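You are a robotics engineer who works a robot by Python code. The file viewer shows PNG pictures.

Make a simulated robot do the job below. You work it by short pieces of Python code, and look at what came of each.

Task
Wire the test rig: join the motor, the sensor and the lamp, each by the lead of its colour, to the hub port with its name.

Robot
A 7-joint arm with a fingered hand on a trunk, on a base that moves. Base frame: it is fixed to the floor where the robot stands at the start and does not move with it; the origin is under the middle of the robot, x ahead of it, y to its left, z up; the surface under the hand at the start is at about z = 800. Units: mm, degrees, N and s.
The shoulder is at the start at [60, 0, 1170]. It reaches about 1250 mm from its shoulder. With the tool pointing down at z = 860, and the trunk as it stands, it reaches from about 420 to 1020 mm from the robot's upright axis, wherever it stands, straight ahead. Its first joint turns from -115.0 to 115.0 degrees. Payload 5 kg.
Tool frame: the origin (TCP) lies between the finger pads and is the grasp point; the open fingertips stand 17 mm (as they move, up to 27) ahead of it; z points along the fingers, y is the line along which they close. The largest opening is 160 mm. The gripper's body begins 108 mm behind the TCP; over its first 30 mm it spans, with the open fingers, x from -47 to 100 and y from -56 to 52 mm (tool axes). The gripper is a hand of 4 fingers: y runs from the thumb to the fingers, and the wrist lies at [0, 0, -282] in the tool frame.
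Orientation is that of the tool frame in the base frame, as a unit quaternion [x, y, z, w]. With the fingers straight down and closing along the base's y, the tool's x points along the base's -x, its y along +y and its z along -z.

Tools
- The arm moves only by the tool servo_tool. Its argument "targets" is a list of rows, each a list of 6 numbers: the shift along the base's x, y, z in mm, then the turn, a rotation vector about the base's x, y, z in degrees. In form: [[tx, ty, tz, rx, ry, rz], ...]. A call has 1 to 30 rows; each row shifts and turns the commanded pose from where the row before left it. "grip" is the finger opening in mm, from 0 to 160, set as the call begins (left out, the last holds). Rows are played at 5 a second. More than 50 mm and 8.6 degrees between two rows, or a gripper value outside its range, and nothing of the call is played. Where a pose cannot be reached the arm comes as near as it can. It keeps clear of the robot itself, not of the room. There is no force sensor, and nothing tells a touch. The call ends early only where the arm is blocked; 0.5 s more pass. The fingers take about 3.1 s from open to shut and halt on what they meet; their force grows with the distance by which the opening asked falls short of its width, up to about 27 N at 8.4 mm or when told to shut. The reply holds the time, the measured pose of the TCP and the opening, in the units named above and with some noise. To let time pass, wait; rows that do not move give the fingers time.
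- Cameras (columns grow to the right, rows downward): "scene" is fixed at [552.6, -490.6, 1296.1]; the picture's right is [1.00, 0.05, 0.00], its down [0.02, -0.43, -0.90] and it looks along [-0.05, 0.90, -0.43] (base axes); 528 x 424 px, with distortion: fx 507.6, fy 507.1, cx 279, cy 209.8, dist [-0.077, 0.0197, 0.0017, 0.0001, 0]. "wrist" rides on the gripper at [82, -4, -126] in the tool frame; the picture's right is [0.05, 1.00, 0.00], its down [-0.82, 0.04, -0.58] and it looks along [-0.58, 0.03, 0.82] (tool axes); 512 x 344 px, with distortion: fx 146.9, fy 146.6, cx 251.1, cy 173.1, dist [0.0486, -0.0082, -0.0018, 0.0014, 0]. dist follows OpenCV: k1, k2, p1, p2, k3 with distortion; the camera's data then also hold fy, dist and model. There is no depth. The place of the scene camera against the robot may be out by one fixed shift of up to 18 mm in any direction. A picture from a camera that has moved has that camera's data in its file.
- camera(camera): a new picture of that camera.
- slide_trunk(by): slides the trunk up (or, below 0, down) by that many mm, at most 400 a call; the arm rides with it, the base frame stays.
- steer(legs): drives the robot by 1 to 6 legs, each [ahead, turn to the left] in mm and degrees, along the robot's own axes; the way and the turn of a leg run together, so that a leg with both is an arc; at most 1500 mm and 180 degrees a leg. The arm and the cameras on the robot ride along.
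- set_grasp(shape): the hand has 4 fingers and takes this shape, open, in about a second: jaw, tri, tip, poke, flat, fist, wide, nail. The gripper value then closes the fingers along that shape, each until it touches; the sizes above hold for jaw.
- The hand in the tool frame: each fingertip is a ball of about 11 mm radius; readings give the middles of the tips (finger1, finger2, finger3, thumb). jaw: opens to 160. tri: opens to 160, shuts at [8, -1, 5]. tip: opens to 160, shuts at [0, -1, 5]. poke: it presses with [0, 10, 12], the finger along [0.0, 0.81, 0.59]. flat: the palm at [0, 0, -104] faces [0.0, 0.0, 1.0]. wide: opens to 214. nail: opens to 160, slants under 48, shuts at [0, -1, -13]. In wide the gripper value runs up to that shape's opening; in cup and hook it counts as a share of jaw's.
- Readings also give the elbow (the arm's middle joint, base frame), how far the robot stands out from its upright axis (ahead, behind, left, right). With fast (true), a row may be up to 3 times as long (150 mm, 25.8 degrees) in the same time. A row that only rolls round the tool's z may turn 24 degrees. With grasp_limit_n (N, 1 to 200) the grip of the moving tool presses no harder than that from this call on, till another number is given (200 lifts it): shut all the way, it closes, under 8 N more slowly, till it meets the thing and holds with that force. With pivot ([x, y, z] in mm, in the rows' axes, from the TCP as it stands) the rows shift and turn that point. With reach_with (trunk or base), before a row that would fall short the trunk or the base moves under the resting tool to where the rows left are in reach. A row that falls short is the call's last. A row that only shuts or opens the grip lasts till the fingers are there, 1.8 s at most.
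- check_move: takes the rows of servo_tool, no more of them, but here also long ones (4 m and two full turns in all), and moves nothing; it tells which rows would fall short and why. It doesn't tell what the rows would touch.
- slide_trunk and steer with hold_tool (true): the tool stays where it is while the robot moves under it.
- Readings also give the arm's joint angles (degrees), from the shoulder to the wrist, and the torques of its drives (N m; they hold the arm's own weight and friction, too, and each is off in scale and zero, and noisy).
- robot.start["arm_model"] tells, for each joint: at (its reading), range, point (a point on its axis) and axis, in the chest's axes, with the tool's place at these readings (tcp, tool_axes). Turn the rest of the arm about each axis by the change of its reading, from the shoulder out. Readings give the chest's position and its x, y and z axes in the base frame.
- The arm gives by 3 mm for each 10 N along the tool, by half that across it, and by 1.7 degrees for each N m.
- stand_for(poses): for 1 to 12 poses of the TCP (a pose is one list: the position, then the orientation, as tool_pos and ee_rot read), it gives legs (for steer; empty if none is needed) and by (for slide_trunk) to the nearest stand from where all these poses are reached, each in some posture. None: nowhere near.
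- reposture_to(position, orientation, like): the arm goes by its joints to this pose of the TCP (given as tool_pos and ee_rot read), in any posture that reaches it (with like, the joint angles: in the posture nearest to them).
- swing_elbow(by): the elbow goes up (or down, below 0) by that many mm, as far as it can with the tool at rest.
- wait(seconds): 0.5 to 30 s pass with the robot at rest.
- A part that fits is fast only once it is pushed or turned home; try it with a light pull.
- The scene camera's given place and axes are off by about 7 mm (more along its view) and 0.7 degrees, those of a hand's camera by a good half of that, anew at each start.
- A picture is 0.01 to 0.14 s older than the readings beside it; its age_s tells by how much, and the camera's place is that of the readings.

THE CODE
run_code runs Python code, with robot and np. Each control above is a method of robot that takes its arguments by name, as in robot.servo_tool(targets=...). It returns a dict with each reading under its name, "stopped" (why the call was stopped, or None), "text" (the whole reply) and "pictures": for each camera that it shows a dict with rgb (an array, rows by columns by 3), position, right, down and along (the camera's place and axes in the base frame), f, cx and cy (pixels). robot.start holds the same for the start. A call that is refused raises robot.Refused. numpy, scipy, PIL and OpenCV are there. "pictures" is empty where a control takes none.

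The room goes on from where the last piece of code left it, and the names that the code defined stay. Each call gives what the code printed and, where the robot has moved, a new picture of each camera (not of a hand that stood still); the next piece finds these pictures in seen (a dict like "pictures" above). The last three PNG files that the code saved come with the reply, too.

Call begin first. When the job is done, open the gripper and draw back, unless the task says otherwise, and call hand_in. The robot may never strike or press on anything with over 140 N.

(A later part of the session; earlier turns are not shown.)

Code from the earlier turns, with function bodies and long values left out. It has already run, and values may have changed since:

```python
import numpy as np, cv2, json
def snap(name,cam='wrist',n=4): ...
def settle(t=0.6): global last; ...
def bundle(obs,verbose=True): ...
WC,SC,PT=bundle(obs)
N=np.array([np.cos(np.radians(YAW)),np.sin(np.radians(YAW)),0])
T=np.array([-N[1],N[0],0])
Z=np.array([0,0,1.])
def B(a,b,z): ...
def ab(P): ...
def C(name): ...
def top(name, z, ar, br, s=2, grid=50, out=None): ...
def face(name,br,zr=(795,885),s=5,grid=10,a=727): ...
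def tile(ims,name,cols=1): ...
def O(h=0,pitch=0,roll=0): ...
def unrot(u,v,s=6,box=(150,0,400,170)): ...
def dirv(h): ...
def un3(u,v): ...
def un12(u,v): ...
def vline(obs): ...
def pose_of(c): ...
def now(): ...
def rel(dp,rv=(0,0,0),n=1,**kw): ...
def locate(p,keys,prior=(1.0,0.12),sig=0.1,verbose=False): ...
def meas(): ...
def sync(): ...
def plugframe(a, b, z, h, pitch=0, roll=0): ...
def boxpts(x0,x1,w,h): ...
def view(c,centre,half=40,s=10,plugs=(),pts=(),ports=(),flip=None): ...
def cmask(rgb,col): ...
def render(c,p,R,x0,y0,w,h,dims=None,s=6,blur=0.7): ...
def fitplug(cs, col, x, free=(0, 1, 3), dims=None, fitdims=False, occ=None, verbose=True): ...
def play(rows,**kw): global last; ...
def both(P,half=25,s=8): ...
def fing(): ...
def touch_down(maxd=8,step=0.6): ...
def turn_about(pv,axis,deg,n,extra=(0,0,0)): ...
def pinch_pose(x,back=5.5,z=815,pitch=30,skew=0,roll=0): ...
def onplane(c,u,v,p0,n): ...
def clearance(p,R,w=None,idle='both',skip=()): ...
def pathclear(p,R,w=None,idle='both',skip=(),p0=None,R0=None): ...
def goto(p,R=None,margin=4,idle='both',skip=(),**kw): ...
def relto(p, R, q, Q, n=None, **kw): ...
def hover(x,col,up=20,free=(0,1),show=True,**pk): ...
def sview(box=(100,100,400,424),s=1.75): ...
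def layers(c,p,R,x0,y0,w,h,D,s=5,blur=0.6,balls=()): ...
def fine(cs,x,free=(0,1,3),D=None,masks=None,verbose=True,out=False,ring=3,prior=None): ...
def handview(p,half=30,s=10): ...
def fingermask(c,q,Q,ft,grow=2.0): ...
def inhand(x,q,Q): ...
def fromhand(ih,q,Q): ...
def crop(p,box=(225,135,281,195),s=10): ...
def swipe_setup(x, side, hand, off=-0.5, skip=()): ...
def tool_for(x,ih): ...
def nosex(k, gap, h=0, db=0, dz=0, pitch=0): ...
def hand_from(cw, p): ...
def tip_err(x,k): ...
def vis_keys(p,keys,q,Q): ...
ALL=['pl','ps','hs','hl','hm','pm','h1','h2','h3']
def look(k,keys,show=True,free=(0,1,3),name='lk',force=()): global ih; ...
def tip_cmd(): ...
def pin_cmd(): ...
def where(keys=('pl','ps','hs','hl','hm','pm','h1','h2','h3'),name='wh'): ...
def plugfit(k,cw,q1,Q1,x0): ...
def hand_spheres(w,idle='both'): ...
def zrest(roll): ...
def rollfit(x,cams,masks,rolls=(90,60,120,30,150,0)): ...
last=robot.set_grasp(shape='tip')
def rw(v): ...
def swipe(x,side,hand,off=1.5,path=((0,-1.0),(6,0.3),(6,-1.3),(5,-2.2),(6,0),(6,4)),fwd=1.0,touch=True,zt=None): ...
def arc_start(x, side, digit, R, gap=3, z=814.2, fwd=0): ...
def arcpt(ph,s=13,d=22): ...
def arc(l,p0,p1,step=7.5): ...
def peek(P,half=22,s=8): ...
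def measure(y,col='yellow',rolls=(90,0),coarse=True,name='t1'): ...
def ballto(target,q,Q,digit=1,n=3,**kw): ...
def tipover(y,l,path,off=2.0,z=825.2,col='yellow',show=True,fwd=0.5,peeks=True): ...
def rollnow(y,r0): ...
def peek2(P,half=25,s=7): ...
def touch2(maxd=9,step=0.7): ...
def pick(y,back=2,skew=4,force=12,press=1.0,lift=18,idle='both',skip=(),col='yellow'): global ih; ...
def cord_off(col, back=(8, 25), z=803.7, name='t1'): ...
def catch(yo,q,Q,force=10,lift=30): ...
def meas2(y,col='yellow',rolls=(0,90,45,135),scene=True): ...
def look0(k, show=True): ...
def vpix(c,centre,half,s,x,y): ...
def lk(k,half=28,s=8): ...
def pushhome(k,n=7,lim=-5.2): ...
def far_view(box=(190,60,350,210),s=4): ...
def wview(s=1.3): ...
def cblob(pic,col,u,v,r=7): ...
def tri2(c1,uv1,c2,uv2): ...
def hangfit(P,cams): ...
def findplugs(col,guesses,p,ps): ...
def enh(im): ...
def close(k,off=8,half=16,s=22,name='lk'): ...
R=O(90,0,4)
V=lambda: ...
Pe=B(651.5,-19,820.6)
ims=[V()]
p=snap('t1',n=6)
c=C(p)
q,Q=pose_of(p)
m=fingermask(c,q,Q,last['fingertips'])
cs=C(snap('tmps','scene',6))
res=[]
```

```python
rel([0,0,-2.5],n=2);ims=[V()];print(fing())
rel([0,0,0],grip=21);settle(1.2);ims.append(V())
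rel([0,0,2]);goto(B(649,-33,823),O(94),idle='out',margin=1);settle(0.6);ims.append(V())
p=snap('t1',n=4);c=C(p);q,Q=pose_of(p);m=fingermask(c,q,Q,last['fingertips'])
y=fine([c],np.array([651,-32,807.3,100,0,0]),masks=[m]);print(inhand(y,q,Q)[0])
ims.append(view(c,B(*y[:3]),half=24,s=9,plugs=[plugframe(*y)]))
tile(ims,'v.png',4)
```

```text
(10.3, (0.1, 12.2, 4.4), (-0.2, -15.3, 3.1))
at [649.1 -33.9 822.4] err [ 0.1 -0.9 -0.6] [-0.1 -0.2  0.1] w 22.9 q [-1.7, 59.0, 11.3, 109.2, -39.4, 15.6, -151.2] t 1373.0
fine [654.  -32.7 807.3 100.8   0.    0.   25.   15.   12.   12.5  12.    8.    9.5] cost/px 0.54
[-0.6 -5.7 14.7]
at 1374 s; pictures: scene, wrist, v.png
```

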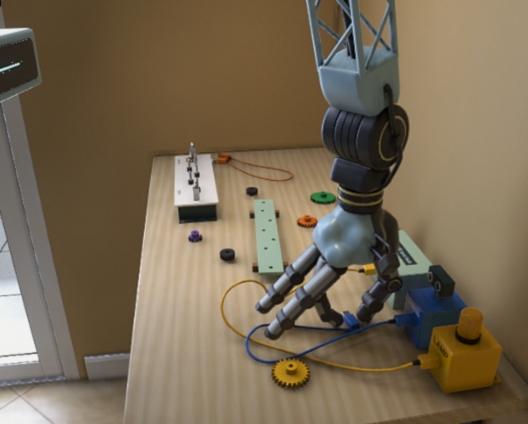

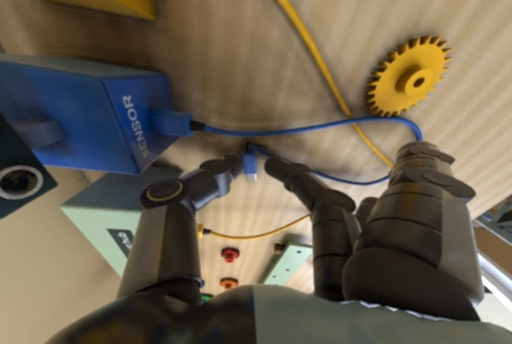

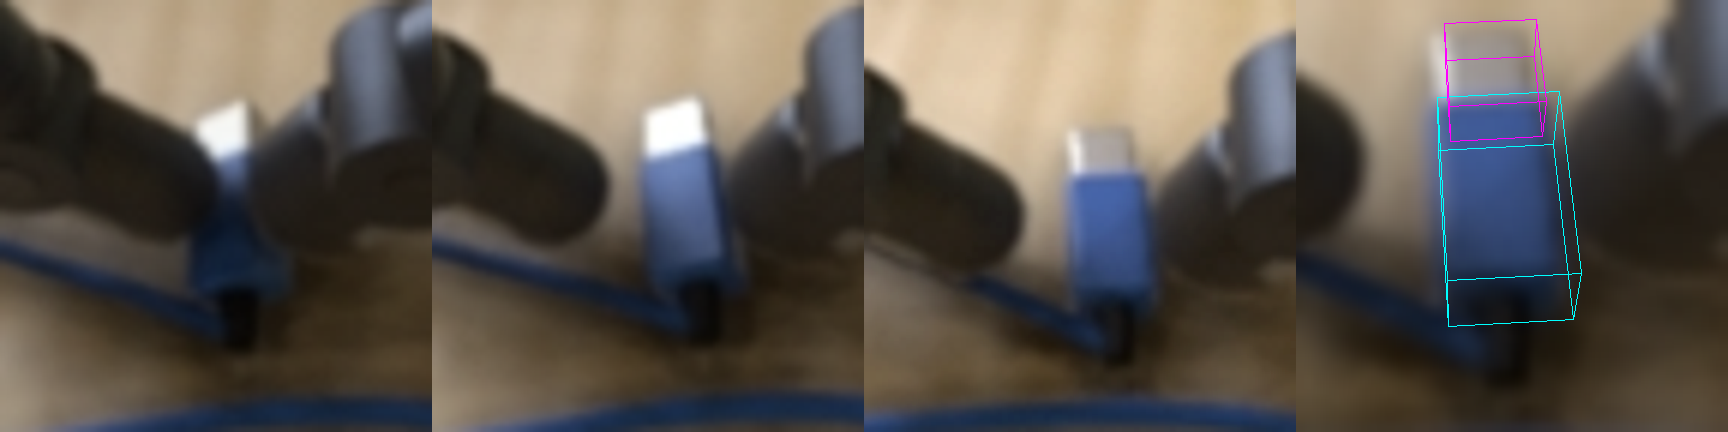

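```python
R=O(100);P=B(652.0,-36.5,817.5)
print([k_ for k_ in clearance(P,R,w=22,idle='both') if k_[1]!='table'][:4])
goto(P+4.5*Z,R,idle='out',margin=1);settle(0.5)
p=snap('t2',n=3);c=C(p);q,Q=pose_of(p);y=fine([c],y,masks=[fingermask(c,q,Q,last['fingertips'])]);print('inhand',inhand(y,q,Q)[0],ab(q))
ims=[view(c,B(*y[:3]),half=24,s=9,plugs=[plugframe(*y)])]
rel([0,0,-2]);settle(0.5);touch2();print(last['joint torques']);ims.append(V())
tile(ims,'v.png',4)
```

```text
[(1.7, 'ygear', 'idleO'), (9.4, 'hub', 'thumb'), (10.2, 'sensor', 'thumb'), (22.1, 'p_ps', 'thumb')]
at [652.2 -36.  823. ] err [0.2 0.5 1. ] [ 0.3 -0.1 -0. ] w 22.9 q [0.7, 59.4, 13.7, 108.7, -43.1, 16.8, -154.8] t 1374.7
fine [654.9 -32.9 807.3 105.7   0.    0.   25.   15.   12.   12.5  12.    8.    9.5] cost/px 0.58
inhand [-2.6 -3.7 15.8] [651.7 -36.2 823.1]
touch after 0.7 [651.  -36.8 820.3] (21.6, (-0.4, 19.8, 6.3), (0.2, -23.7, 4.6))
[-1.06, -38.25, 2.4, -2.81, -0.1, 0.14, -0.18]
at 1377 s; pictures: scene, wrist, v.png
```

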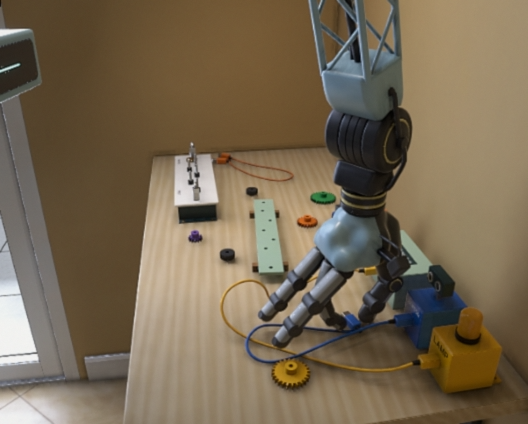

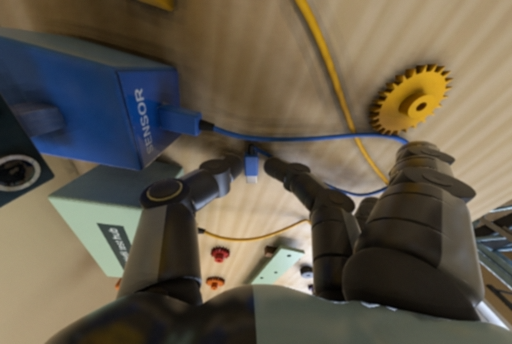

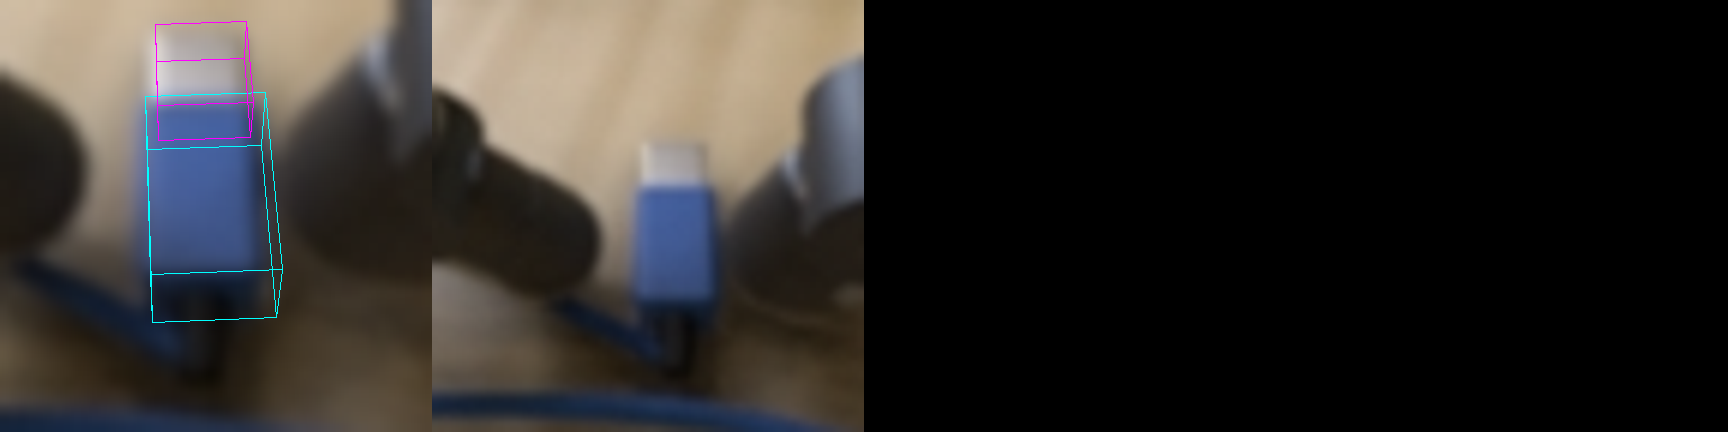

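```python
rel([0,0,0],grip=18);settle(0.8)
rel(1.0*N-3.2*Z,n=4);settle(0.5);print(ab(meas()[0]),fing(),last['joint torques']);ims=[V()]
rel([0,0,0],grip=0,grasp_limit_n=8);settle(1.4);print(fing());ims.append(V())
rel([0,0,4],n=2);settle(0.5);ims.append(V());print(fing(),[ab(meas()[0]+meas()[1].apply(f)) for f in last['fingertips']])
tile(ims,'v.png',4)
```

```text
[652.2 -36.2 819.5] (19.1, (0.2, 21.0, 6.8), (-0.4, -21.6, 4.3)) [-0.79, -36.09, 2.81, -4.26, -0.15, -0.34, -0.12]
(15.4, (-0.1, 18.2, 5.2), (-0.5, -17.0, 3.0))
(14.6, (0.3, 16.9, 6.2), (-0.5, -17.0, 3.0)) [array([558.8, -83.4, 817.9]), array([635.9, -40. , 814.7]), array([549.2, -25.1, 818. ]), array([669.1, -33.3, 818. ])]
at 1384 s; pictures: scene, wrist, v.png
```

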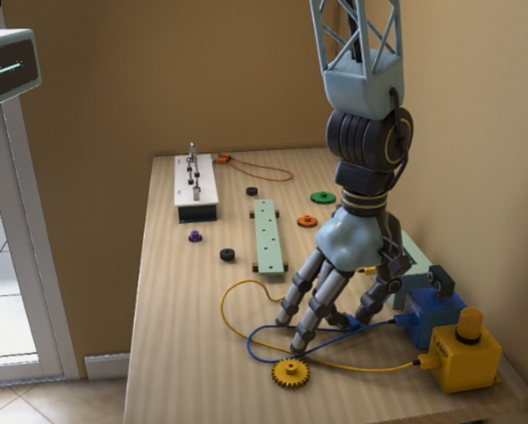

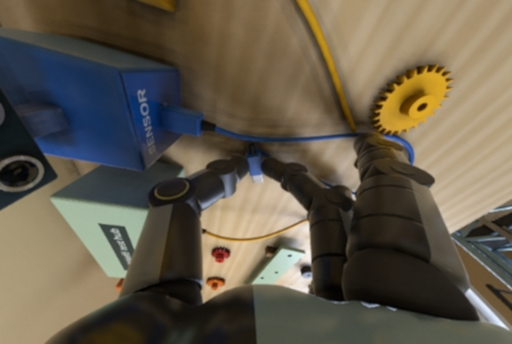

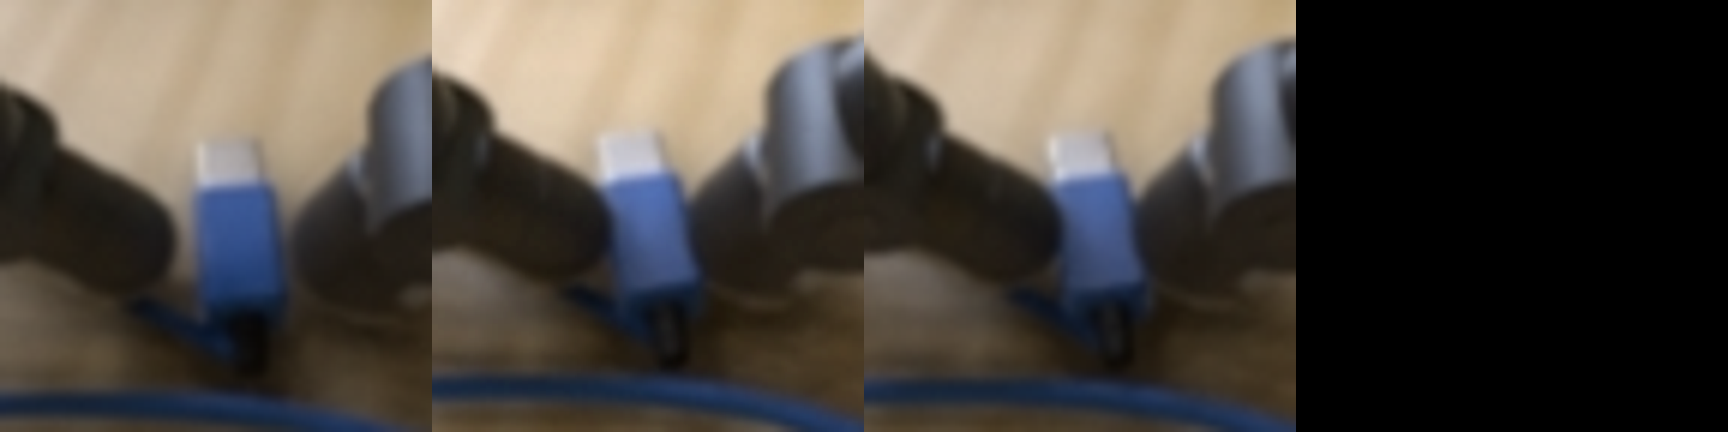

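```python
rel([0,0,10],n=4);settle(0.6);print(fing(),ab(meas()[0]))
p=snap('t1',n=6);c=C(p);q,Q=pose_of(p);m=fingermask(c,q,Q,last['fingertips']);cs=C(snap('tmps','scene',6))
x=fine([c],np.array([652,-32,ab(q)[2]-11.5,108,0,0]),free=(0,1,3),masks=[m]);print(inhand(x,q,Q)[0])
tile([enh(view(c,B(*x[:3]),half=24,s=14,plugs=[plugframe(*x)])),enh(view(cs,B(*x[:3]),half=24,s=14))],'v.png',2)
```

```text
(14.5, (0.3, 16.9, 6.2), (-0.5, -17.0, 3.0)) [654.2 -35.5 830.5]
fine [653.  -37.3 818.7 114.7   0.    0.   25.   15.   12.   12.5  12.    8.    9.5] cost/px 0.64
[ 0.7  1.7 11.5]
at 1385 s; pictures: scene, wrist, v.png
```

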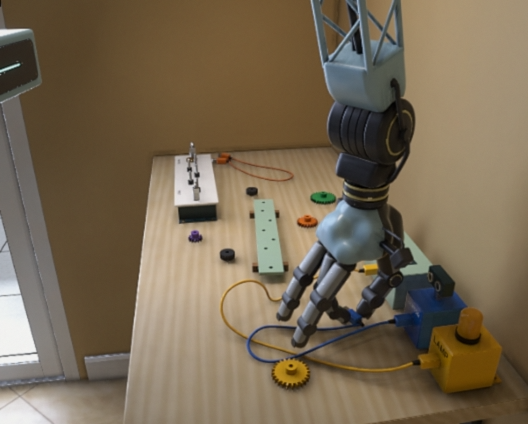

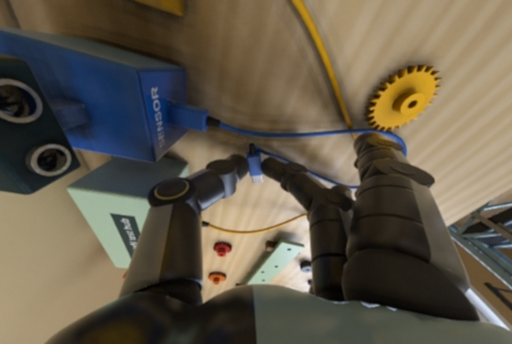

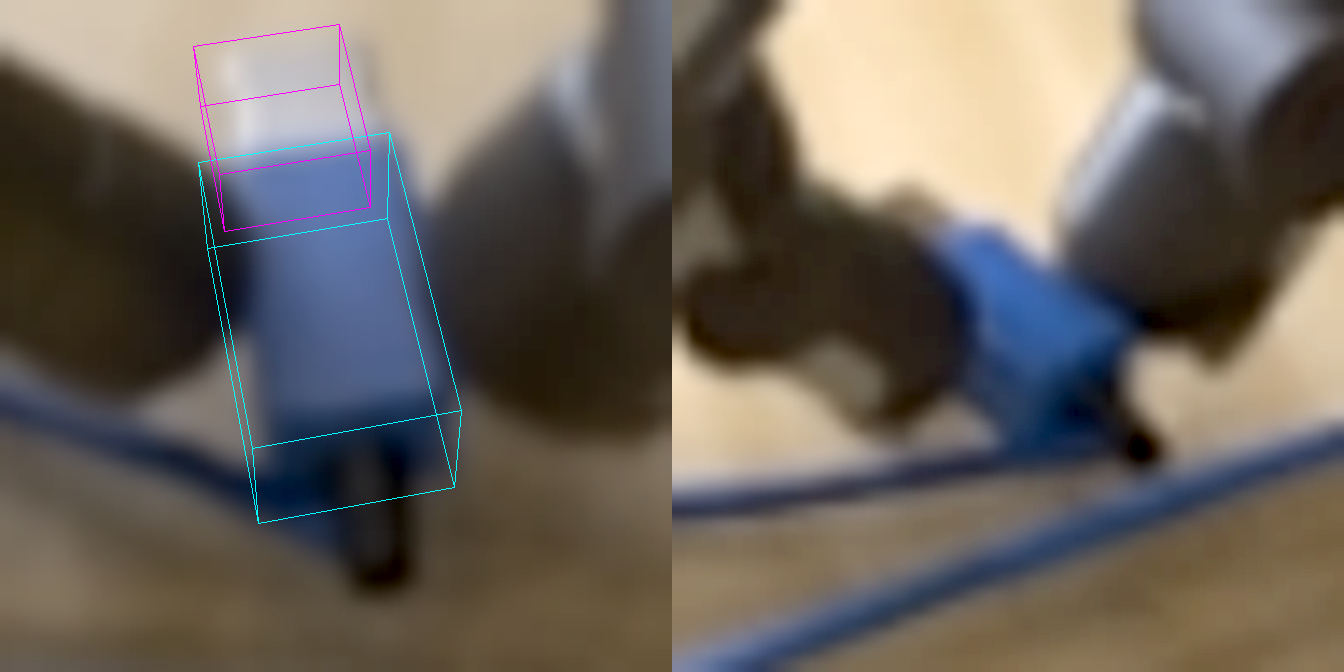

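```python
for a_,b_,h_ in [(660,-6,0),(660,-6,5),(660,-6,12),(660,-12,12),(655,-10,15),(668,-6,12)]:
    print(a_,b_,h_,[k_ for k_ in clearance(B(a_,b_,817.5),O(h_),w=24,idle='both') if k_[1]!='table'][:3])
goto(B(645,-28,858),O(95),idle='in');print(fing())
goto(B(635,-15,858),O(50),idle='in',astep=5);print(fing())
goto(B(650,-8,858),O(3),idle='in',astep=5);settle(0.6);print(fing())
p=snap('t1',n=4);c=C(p);q,Q=pose_of(p)
tile([enh(view(c,q-10*Z,half=30,s=10)),top('t1',807,(460,740),(-130,100),s=2.6)],'v.png',2)
```

```text
660 -6 0 [(-4.8, 'p_hl', 'idleI'), (19.3, 'p_ps', 'thumb'), (23.1, 'hub', 'idleI')]
660 -6 5 [(0.4, 'p_hl', 'idleI'), (15.5, 'p_ps', 'thumb'), (19.5, 'board0', 'idleO')]
660 -6 12 [(6.5, 'board0', 'idleO'), (9.8, 'p_hl', 'idleI'), (10.7, 'p_ps', 'thumb')]
660 -12 12 [(6.5, 'board0', 'idleO'), (7.7, 'p_hl', 'idleI'), (8.5, 'p_ps', 'thumb')]
655 -10 15 [(-0.4, 'board0', 'idleO'), (11.6, 'p_ps', 'thumb'), (17.3, 'p_hl', 'idleI')]
668 -6 12 [(3.5, 'p_hl', 'idleI'), (4.7, 'p_ps', 'thumb'), (13.5, 'board0', 'idleO')]
at [644. -28. 858.] err [-1. -0.  0.] [-0.1 -0.2  0. ] w 14.5 q [-0.1, 55.2, 14.0, 111.7, -40.9, 17.9, -150.4] t 1387.8
(14.5, (0.3, 16.9, 6.2), (-0.5, -17.0, 3.0))
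at [635.1 -15.2 857.5] err [ 0.1 -0.2 -0.5] [ 0.4 -0.  -0.3] w 14.0 q [-6.7, 53.9, 7.2, 113.1, -22.8, 14.1, -119.7] t 1391.8
(14.0, (0.3, 16.9, 6.2), (-0.5, -17.0, 3.0))
at [648.8  -8.7 857.9] err [-1.2 -0.7 -0.1] [0.1 0.2 0.4] w 14.0 q [-13.1, 54.2, 0.5, 110.7, -1.2, 15.3, -91.9] t 1394.8
(14.0, (0.3, 16.9, 6.2), (-0.5, -17.0, 3.0))
at 1395 s; pictures: scene, wrist, v.png
```

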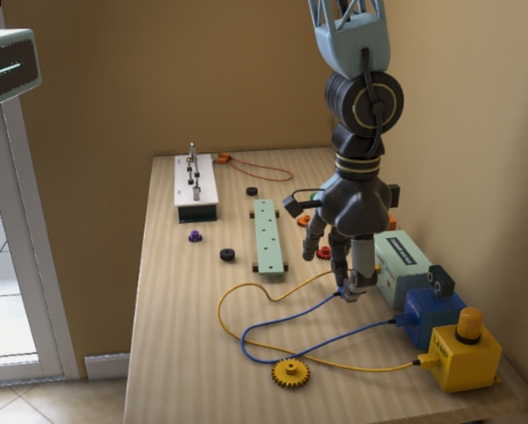

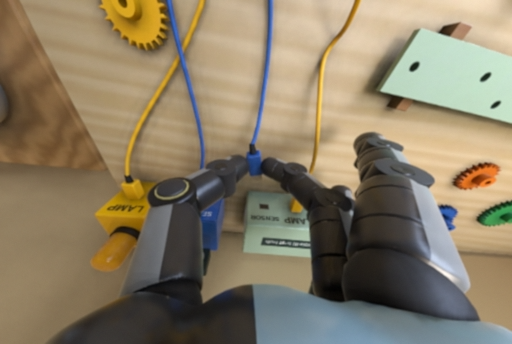

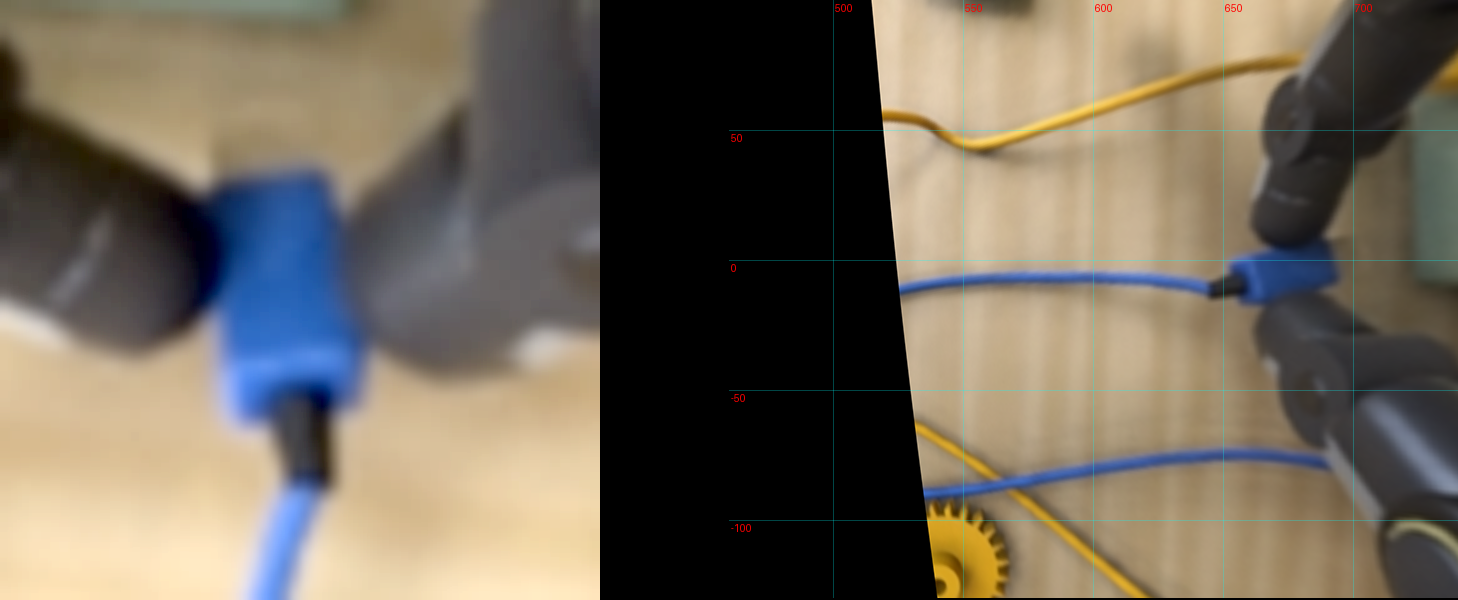

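```python
print([k_ for k_ in clearance(B(652,-12,820),O(1),w=22,idle='both') if k_[1]!='table'][:3])
goto(B(652,-12,826),O(1),idle='both',margin=1);settle(0.5)
V=lambda:view(C(snap('tmp',n=2)),meas()[0]-11*Z,half=36,s=6)
ims=[V()]
rel([0,0,-5.5],n=4);settle(0.5);print(ab(meas()[0]),fing(),last['joint torques']);ims.append(V())
rel([0,0,0],grip=20);settle(1.2);ims.append(V())
rel([0,0,2.5]);settle(0.5)
p=snap('t1',n=4);c=C(p);q,Q=pose_of(p);m=fingermask(c,q,Q,last['fingertips'])
y=fine([c],np.array([655,-12,807.3,8,0,0]),masks=[m]);print(inhand(y,q,Q)[0])
ims.append(view(c,B(*y[:3]),half=24,s=9,plugs=[plugframe(*y)]))
tile(ims,'v.png',4)
```

```text
[(0.2, 'p_hl', 'idleI'), (21.0, 'board0', 'idleO'), (25.3, 'p_ps', 'thumb')]
Traceback (most recent call last):
  File "code215", line 2, in <module>
    goto(B(652,-12,826),O(1),idle='both',margin=1);settle(0.5)
    ~~~~^^^^^^^^^^^^^^^^^^^^^^^^^^^^^^^^^^^^^^^^^^
  File "code39", line 44, in goto
    if c[0]<min(margin,c0-0.5): raise RuntimeError('too close %s'%(c,))
                                ^^^^^^^^^^^^^^^^^^^^^^^^^^^^^^^^^^^^^^^
RuntimeError: too close (0.3, 'p_hl', 'idleI', np.float64(1.0))
at 1395 s; pictures: none, as the robot has not moved
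```

```python
print([k_ for k_ in clearance(B(649,-11,820),O(3),w=22,idle='both') if k_[1]!='table'][:3])
goto(B(649,-11,826),O(3),idle='both',margin=1);settle(0.5)
V=lambda:view(C(snap('tmp',n=2)),meas()[0]-11*Z,half=36,s=6)
ims=[V()]
rel([0,0,-5.5],n=4);settle(0.5);print(ab(meas()[0]),fing(),last['joint torques']);ims.append(V())
rel([0,0,0],grip=20);settle(1.2);ims.append(V())
rel([0,0,2.5]);settle(0.5)
p=snap('t1',n=4);c=C(p);q,Q=pose_of(p);m=fingermask(c,q,Q,last['fingertips'])
y=fine([c],np.array([652,-11,807.3,12,0,0]),masks=[m]);print(inhand(y,q,Q)[0])
ims.append(view(c,B(*y[:3]),half=24,s=9,plugs=[plugframe(*y)]))
tile(ims,'v.png',4)
```

```text
[(6.0, 'p_hl', 'idleI'), (14.5, 'board0', 'idleO'), (26.8, 'p_ps', 'thumb')]
at [649.9 -11.7 826.6] err [ 0.9 -0.7  0.6] [-0.  -0.1 -0.1] w 14.0 q [-13.0, 57.8, 0.4, 109.2, -1.5, 12.9, -91.3] t 1396.8
[651.7 -10.6 820.1] (14.0, (0.3, 16.9, 6.2), (-0.5, -17.0, 3.0)) [-0.04, -39.24, 0.69, -4.05, 0.02, -0.01, -0.13]
fine [653.1  -9.2 807.3  13.    0.    0.   25.   15.   12.   12.5  12.    8.    9.5] cost/px 0.41
[-2.2  1.6 14.6]
at 1402 s; pictures: scene, wrist, v.png
```

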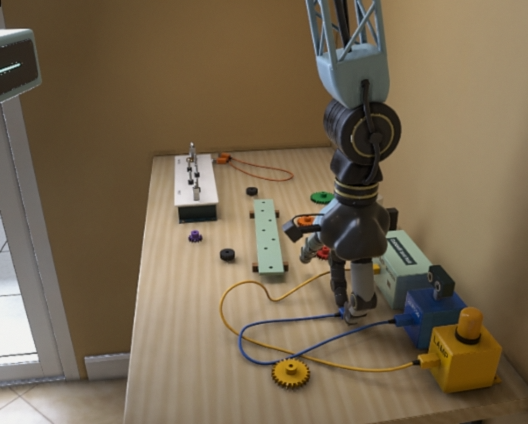

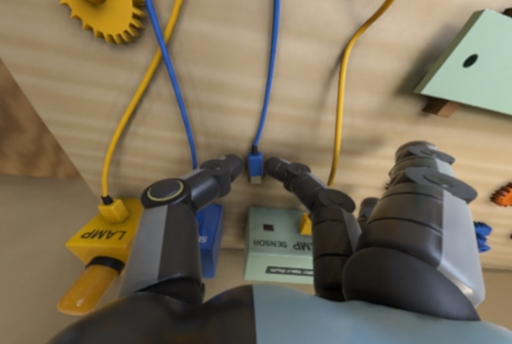

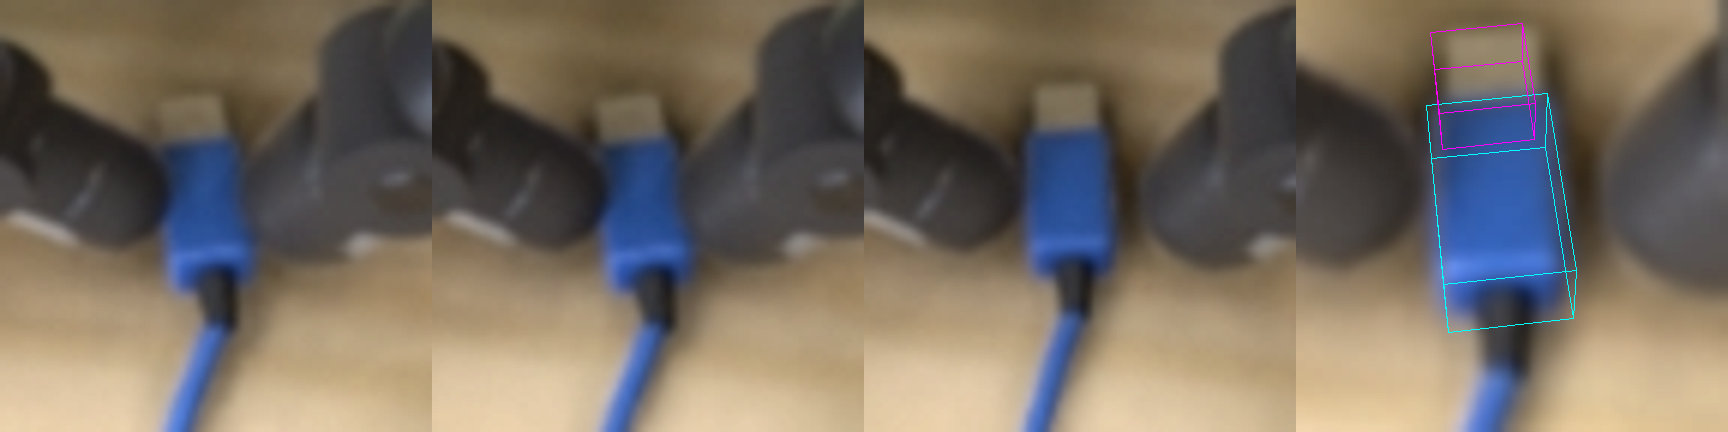

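```python
rel([0,0,0],grip=26);settle(0.8);rel([0,0,12],n=2);goto(B(648,-10,836),O(8),idle='out');settle(0.6)
p=snap('t1',n=5);c=C(p);q,Q=pose_of(p);m=fingermask(c,q,Q,last['fingertips'])
for h0 in (3,8,13): y=fine([c],np.array([653,-9.5,807.3,h0,0,0]),masks=[m])
y=fine([c],np.array([653,-9.5,807.3,8,0,0]),masks=[m])
for sk in (0,2):
    P,R=pinch_pose(y,back=5.5,z=812,pitch=0,skew=sk);print(sk,[k_ for k_ in clearance(P,R,idle='both') if k_[1]!='table'][:3])
tile([view(c,B(*y[:3]),half=24,s=12,plugs=[plugframe(*y)]),top('t1',807,(610,700),(-50,40),s=6.4,grid=10)],'v.png',2)
```

```text
at [648.4 -11.  836.8] err [ 0.4 -1.   0.8] [-0.  -0.1 -0.2] w 27.2 q [-12.5, 56.5, 1.1, 110.1, -4.2, 13.3, -93.7] t 1405.6
fine [653.2 -10.8 807.3   8.1   0.    0.   25.   15.   12.   12.5  12.    8.    9.5] cost/px 0.36
fine [653.2 -10.7 807.3  10.8   0.    0.   25.   15.   12.   12.5  12.    8.    9.5] cost/px 0.34
fine [653.2 -10.6 807.3  10.8   0.    0.   25.   15.   12.   12.5  12.    8.    9.5] cost/px 0.34
fine [653.2 -10.7 807.3  10.8   0.    0.   25.   15.   12.   12.5  12.    8.    9.5] cost/px 0.34
0 [(-0.4, 'board0', 'idleO'), (17.9, 'p_hl', 'idleI'), (20.6, 'p_ps', 'thumb')]
2 [(-1.5, 'board0', 'idleO'), (19.1, 'p_ps', 'thumb'), (20.9, 'p_hl', 'idleI')]
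at 1406 s; pictures: scene, wrist, v.png
```

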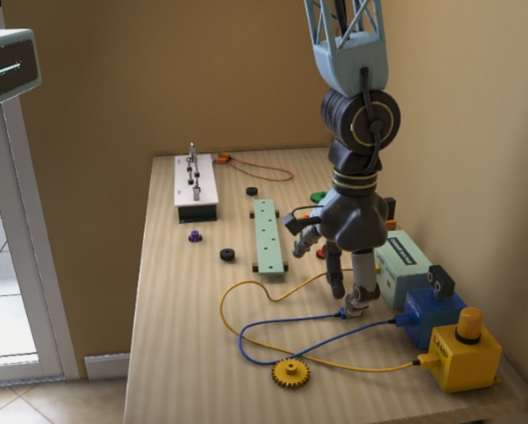

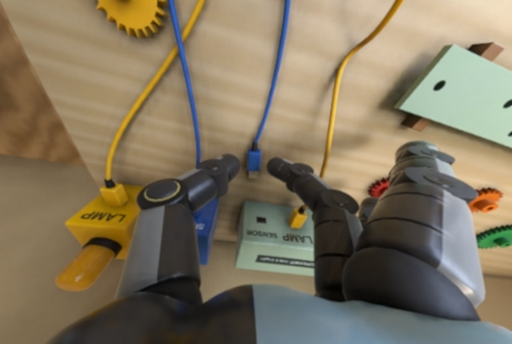

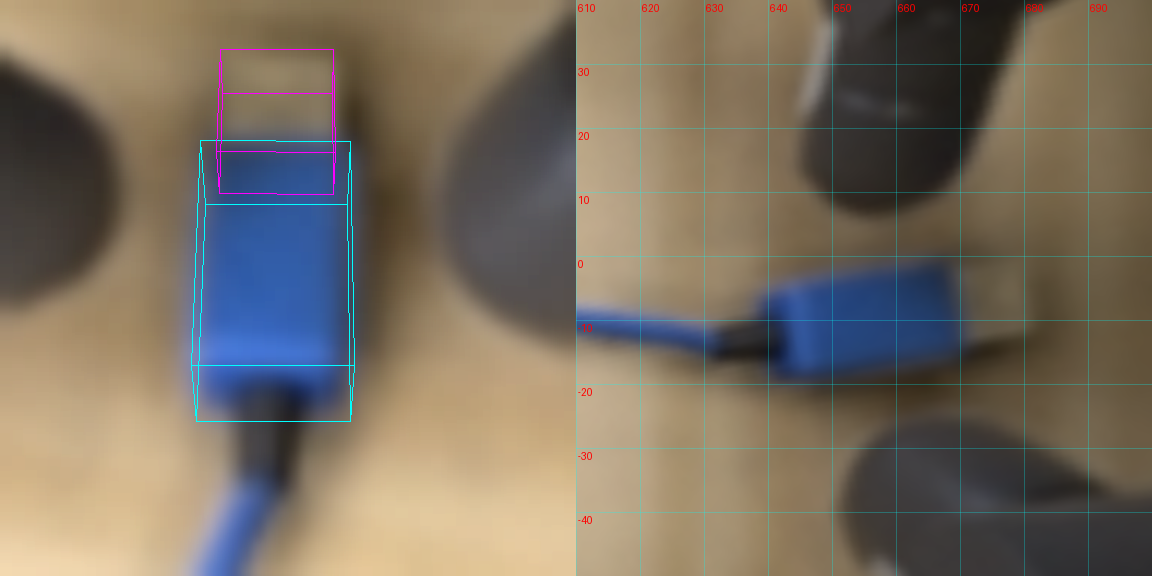

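```python
y[3]=9
P,R=pinch_pose(y,back=5.0,z=814,pitch=0,skew=0);P=P+R.apply([0,1.0,0])
print([k_ for k_ in clearance(P-2*Z,R,idle='both') if k_[1]!='table'][:3])
relto(P+3.5*Z,R,q,Q);settle(0.5)
p=snap('t2',n=3);c=C(p);q,Q=pose_of(p);y3=fine([c],y,free=(0,1),masks=[fingermask(c,q,Q,last['fingertips'])])
e=inhand(y3,q,Q)[0];print('inhand before',e)
d=Q.apply([e[0]+5,e[1]+1.5,0]);d[2]=0
if np.linalg.norm(d)>1.2: rel(d)
touch2();z=ab(meas()[0])[2]
rel([0,0,-max(1.5,z-816.9)],n=2);settle(0.5);print(ab(meas()[0]),fing(),last['joint torques'])
rel([0,0,0],grip=0,grasp_limit_n=8);settle(1.4);print(fing())
rel([0,0,4],n=2);rel([0,0,22],n=3);settle(0.5);print(fing())
p=snap('g1',n=5);c=C(p);q,Q=pose_of(p)
x=y3.copy();x[2]=q[2]-11.5;x=fine([c],x,masks=[fingermask(c,q,Q,last['fingertips'])]);ih=inhand(x,q,Q)
print('inhand',ih[0],'skew %.1f'%((Q*O(0).inv()).as_rotvec(degrees=True)[2]-x[3]))
tile([view(c,B(*x[:3]),half=25,s=10,plugs=[plugframe(*x)]),enh(view(c,B(*x[:3]),half=25,s=10)),view(C(snap('tmps','scene',3)),B(*x[:3]),half=25,s=10,plugs=[plugframe(*x)])],'v.png',3)
```

```text
[(1.8, 'board0', 'idleO'), (15.0, 'p_hl', 'idleI'), (22.0, 'p_ps', 'thumb')]
fine [653.7  -8.8 807.3   9.    0.    0.   25.   15.   12.   12.5  12.    8.    9.5] cost/px 0.28
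inhand before [-5.6 -1.9 16.1]
touch after 3.5 [648.   -9.  819.7] (27.2, (0.1, 23.1, 6.4), (-0.1, -24.6, 4.2))
[649.1  -9.3 818.5] (25.7, (0.1, 23.1, 6.4), (-0.1, -24.6, 4.2)) [-1.68, -37.21, 0.14, -3.23, 0.01, 0.3, -0.03]
(11.9, (0.5, 15.8, 6.3), (0.0, -17.1, 3.7))
(11.5, (0.5, 15.8, 6.3), (0.4, -18.1, 4.0))
fine [652.5  -7.6 830.8   7.5   0.    0.   25.   15.   12.   12.5  12.    8.    9.5] cost/px 0.29
inhand [-5.1 -0.5 11.5] skew 1.5
at 1416 s; pictures: scene, wrist, v.png
```

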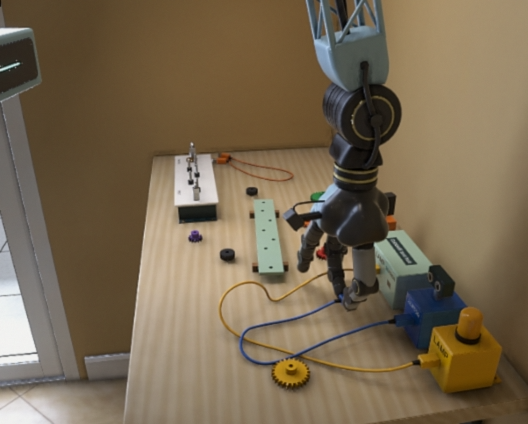

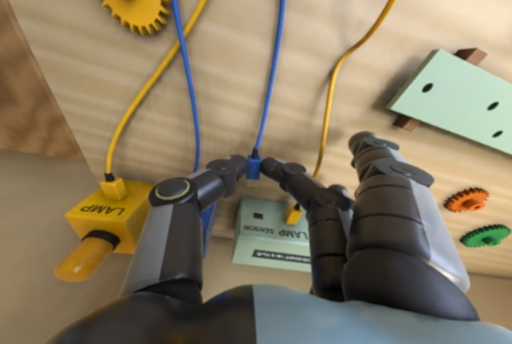

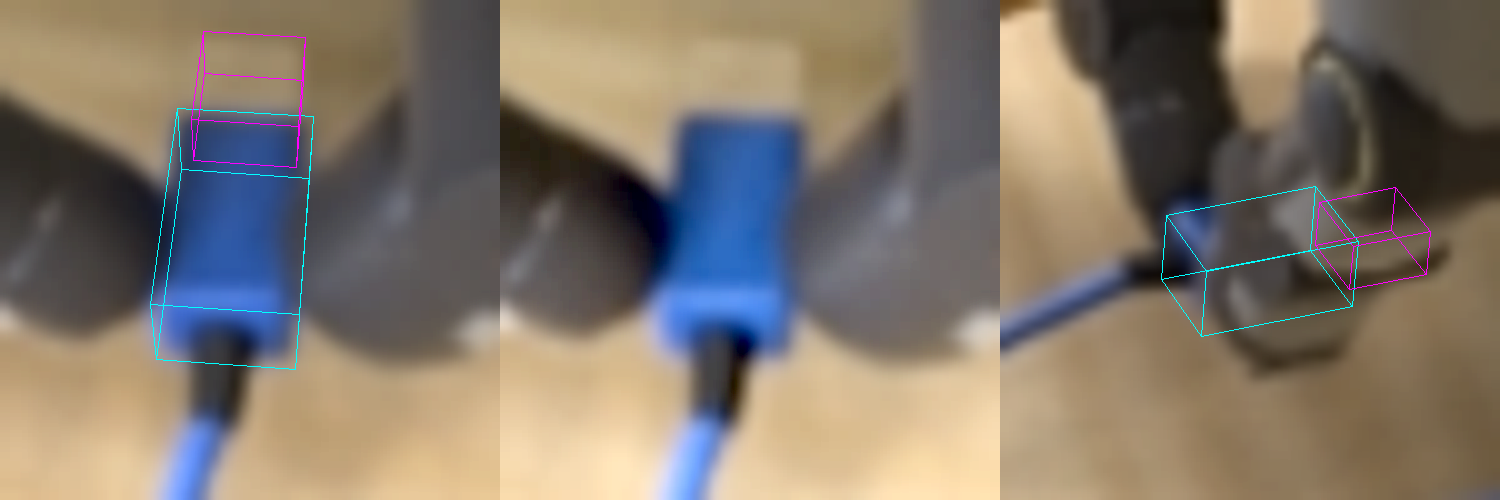

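```python
k='hs'
for g,h in [(12,7),(0,7),(-3,8),(-7,12)]:
    Pt,Rt=tool_for(nosex(k,g,h),ih);print(g,h,ab(Pt),clearance(Pt,Rt,idle='in')[:3],ab(Pt+Rt.apply(last['fingertips'][2])))
Pt,Rt=tool_for(nosex(k,12,7),ih)
goto(B(660,14,853),Rt,idle='in');goto(Pt,Rt,idle='in',margin=1);settle(0.6)
xa=look(k,ALL)
```

```text
12 7 [685.1  12.6 846.4] [(9.8, 'p_hl', 'finger'), (12.3, 'hub', 'idleI'), (24.6, 'sensor', 'thumb')] [700.7 110.8 842.5]
0 7 [697.1  12.6 846.4] [(0.3, 'hub', 'idleI'), (6.8, 'p_hl', 'finger'), (15.1, 'sensor', 'thumb')] [712.7 110.8 842.5]
-3 8 [700.2  12.1 846.4] [(-1.2, 'hub', 'idleI'), (7.2, 'p_hl', 'finger'), (12.1, 'sensor', 'thumb')] [714.1 110.5 842.5]
-7 12 [704.5  10.  846.4] [(0.7, 'hub', 'idleI'), (6.5, 'sensor', 'thumb'), (9.0, 'p_hl', 'finger')] [711.5 109.2 842.5]
at [661.6  13.8 853.4] err [ 1.6 -0.2  0.4] [ 0.   0.  -0.2] w 11.5 q [-15.3, 55.4, 0.5, 108.5, -1.5, 16.2, -94.2] t 1418.2
at [684.3  12.5 846.6] err [-0.8 -0.1  0.2] [-0.1 -0.   0.3] w 11.5 q [-14.8, 57.3, 0.8, 104.6, -2.2, 18.4, -94.5] t 1420.5
['pl', 'hs', 'h1'] res 0.00 hand [683.9  12.7 846.7] read [684.5  12.1 846.5] h 8.8 idle [699.  111.  842.8] 
  rigid tip [-13.2   0.3   0.3] h 7.3  fitted tip [-12.9   0.3   0.3] h 7.4 inhand [-5.4 -0.5 11.5] (11.5, (0.5, 15.8, 6.3), (-0.3, -18.4, 3.8)) [-0.33, -42.71, -0.37, -3.88, 0.07, 0.08, -0.38]
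at 1421 s; pictures: scene, wrist, v.png
```

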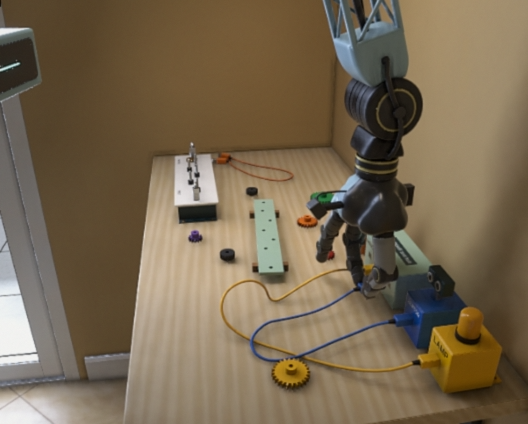

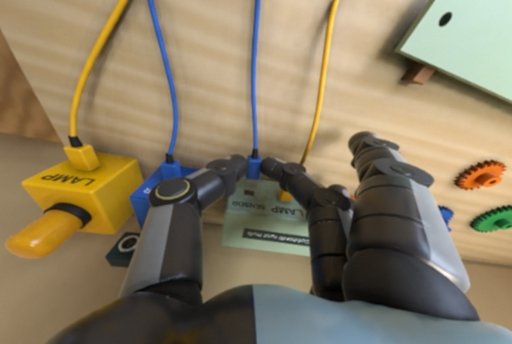

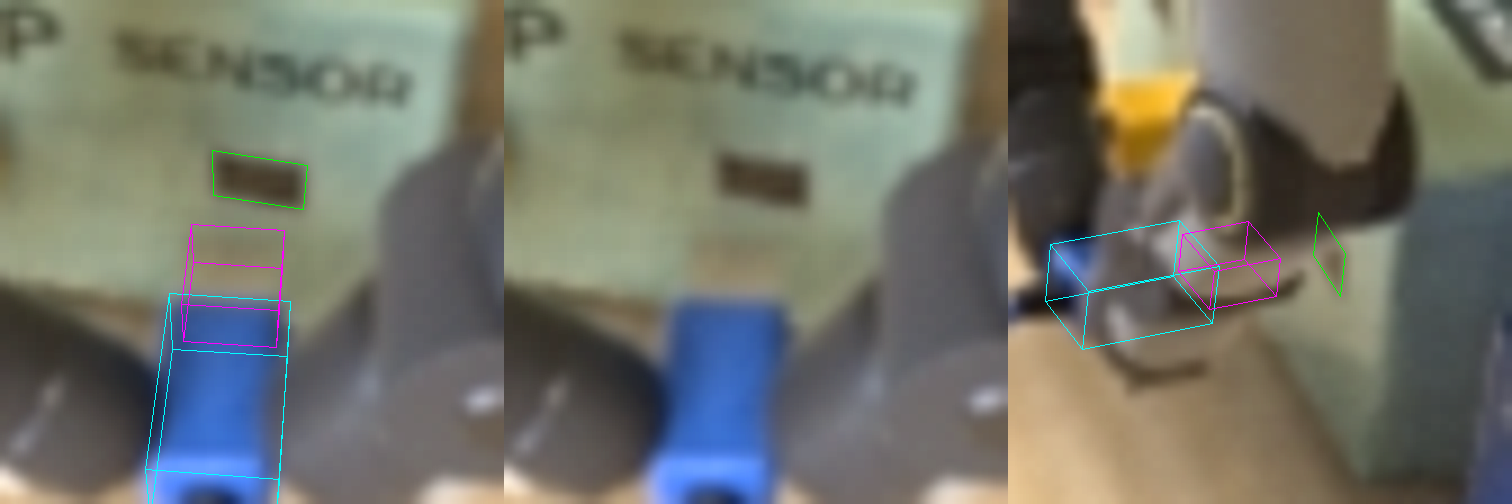

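```python
rel(10.8*N-1.2*T,n=3);settle(0.6)
xa=look(k,ALL,show=False,force=(k,))
im=close(k)
tile([im,enh(view(C('lk'),PT[k]-8*N,half=16,s=22,plugs=[plugframe(*xa)],ports=[k]))],'v.png',2)
```

```text
['pl', 'hs'] res 0.01 hand [693.6  11.5 845.5] read [693.9  10.7 845.6] h 8.8 idle [708.6 109.7 841.5] 
  rigid tip [-3.5 -1.  -0.9] h 7.3  fitted tip [-3.3 -1.1 -0.9] h 7.2 inhand [-5.3 -0.6 11.5] (11.5, (0.5, 15.8, 6.3), (-0.2, -17.7, 4.3)) [0.68, -41.03, 0.49, -7.09, 0.15, 0.02, -0.16]
read [693.9  10.7 845.6] (11.5, (0.5, 15.8, 6.3), (-0.2, -17.7, 4.3)) [0.68, -41.03, 0.49, -7.09, 0.15, 0.02, -0.16]
at 1423 s; pictures: scene, wrist, v.png
```

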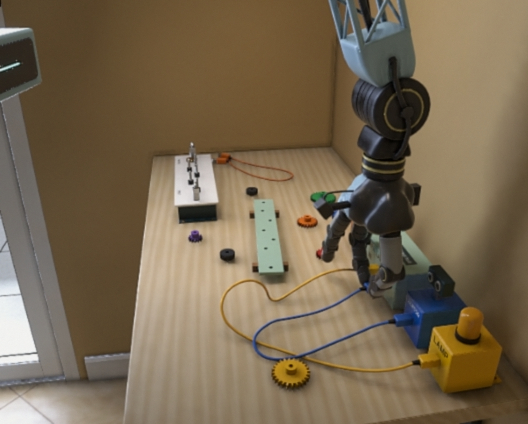

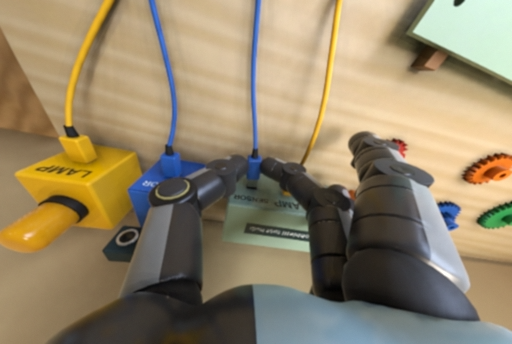

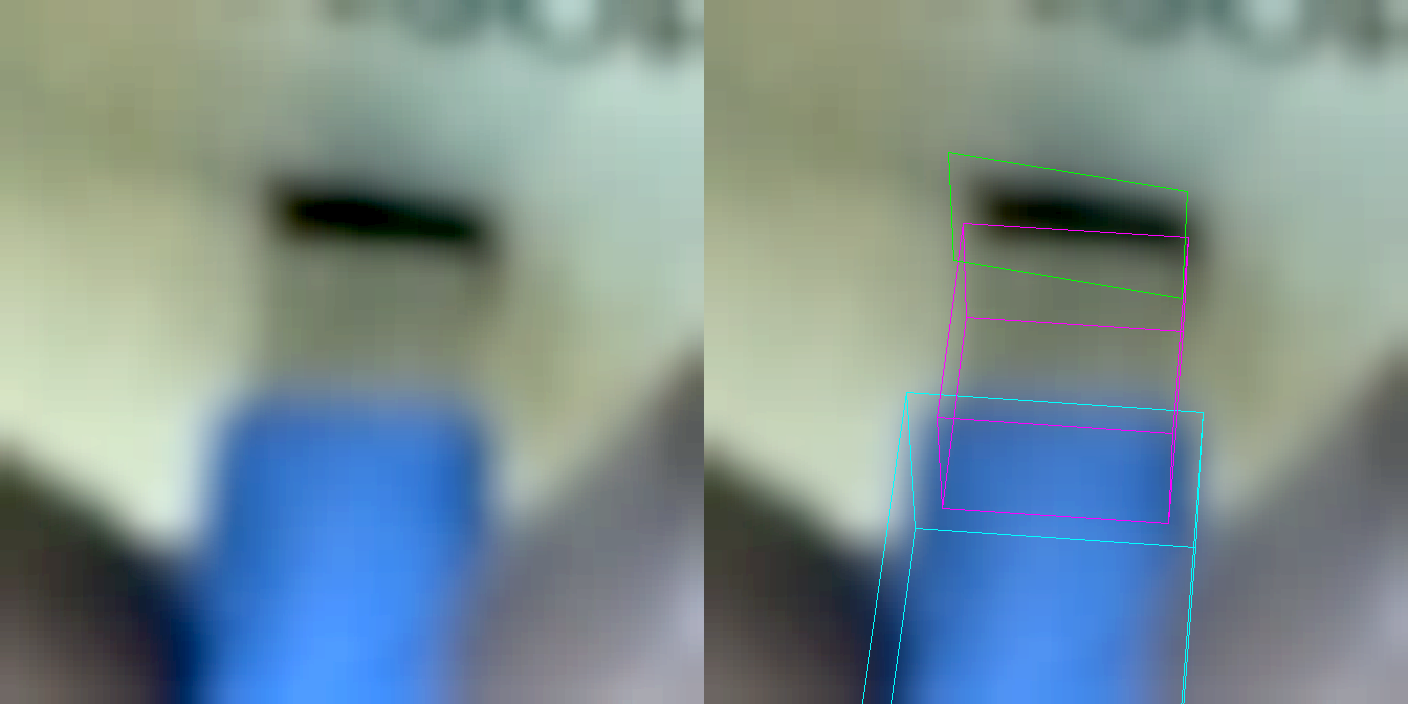

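```python
ims=[]
for i in range(3):
    rel(2*N+(0.6*Z if i==0 else 0),n=2);settle(0.5);ims.append(close(k,half=22,s=12))
    q,Q=meas();print('idle',ab(q+Q.apply(last['fingertips'][2])))
    if last['joint torques'][5]<-1.3: break
tile(ims,'v.png',3)
```

```text
read [696.3   9.5 846. ] (11.5, (0.5, 15.8, 6.3), (-0.3, -17.1, 4.0)) [0.09, -41.06, 0.55, -4.2, -0.02, -0.08, 0.03]
idle [712.1 108.4 842. ]
read [698.4  11.  845.7] (11.5, (0.5, 15.8, 6.3), (-0.3, -17.1, 4.0)) [-0.46, -42.47, -0.1, -6.44, -0.07, -0.53, -0.09]
idle [713.6 109.1 842. ]
read [700.3  11.1 845.2] (11.5, (0.5, 15.8, 6.3), (-0.3, -17.1, 4.0)) [-1.0, -43.24, 0.02, -9.02, 0.14, -1.25, -0.04]
idle [715.4 109.6 841.4]
at 1426 s; pictures: scene, wrist, v.png
```

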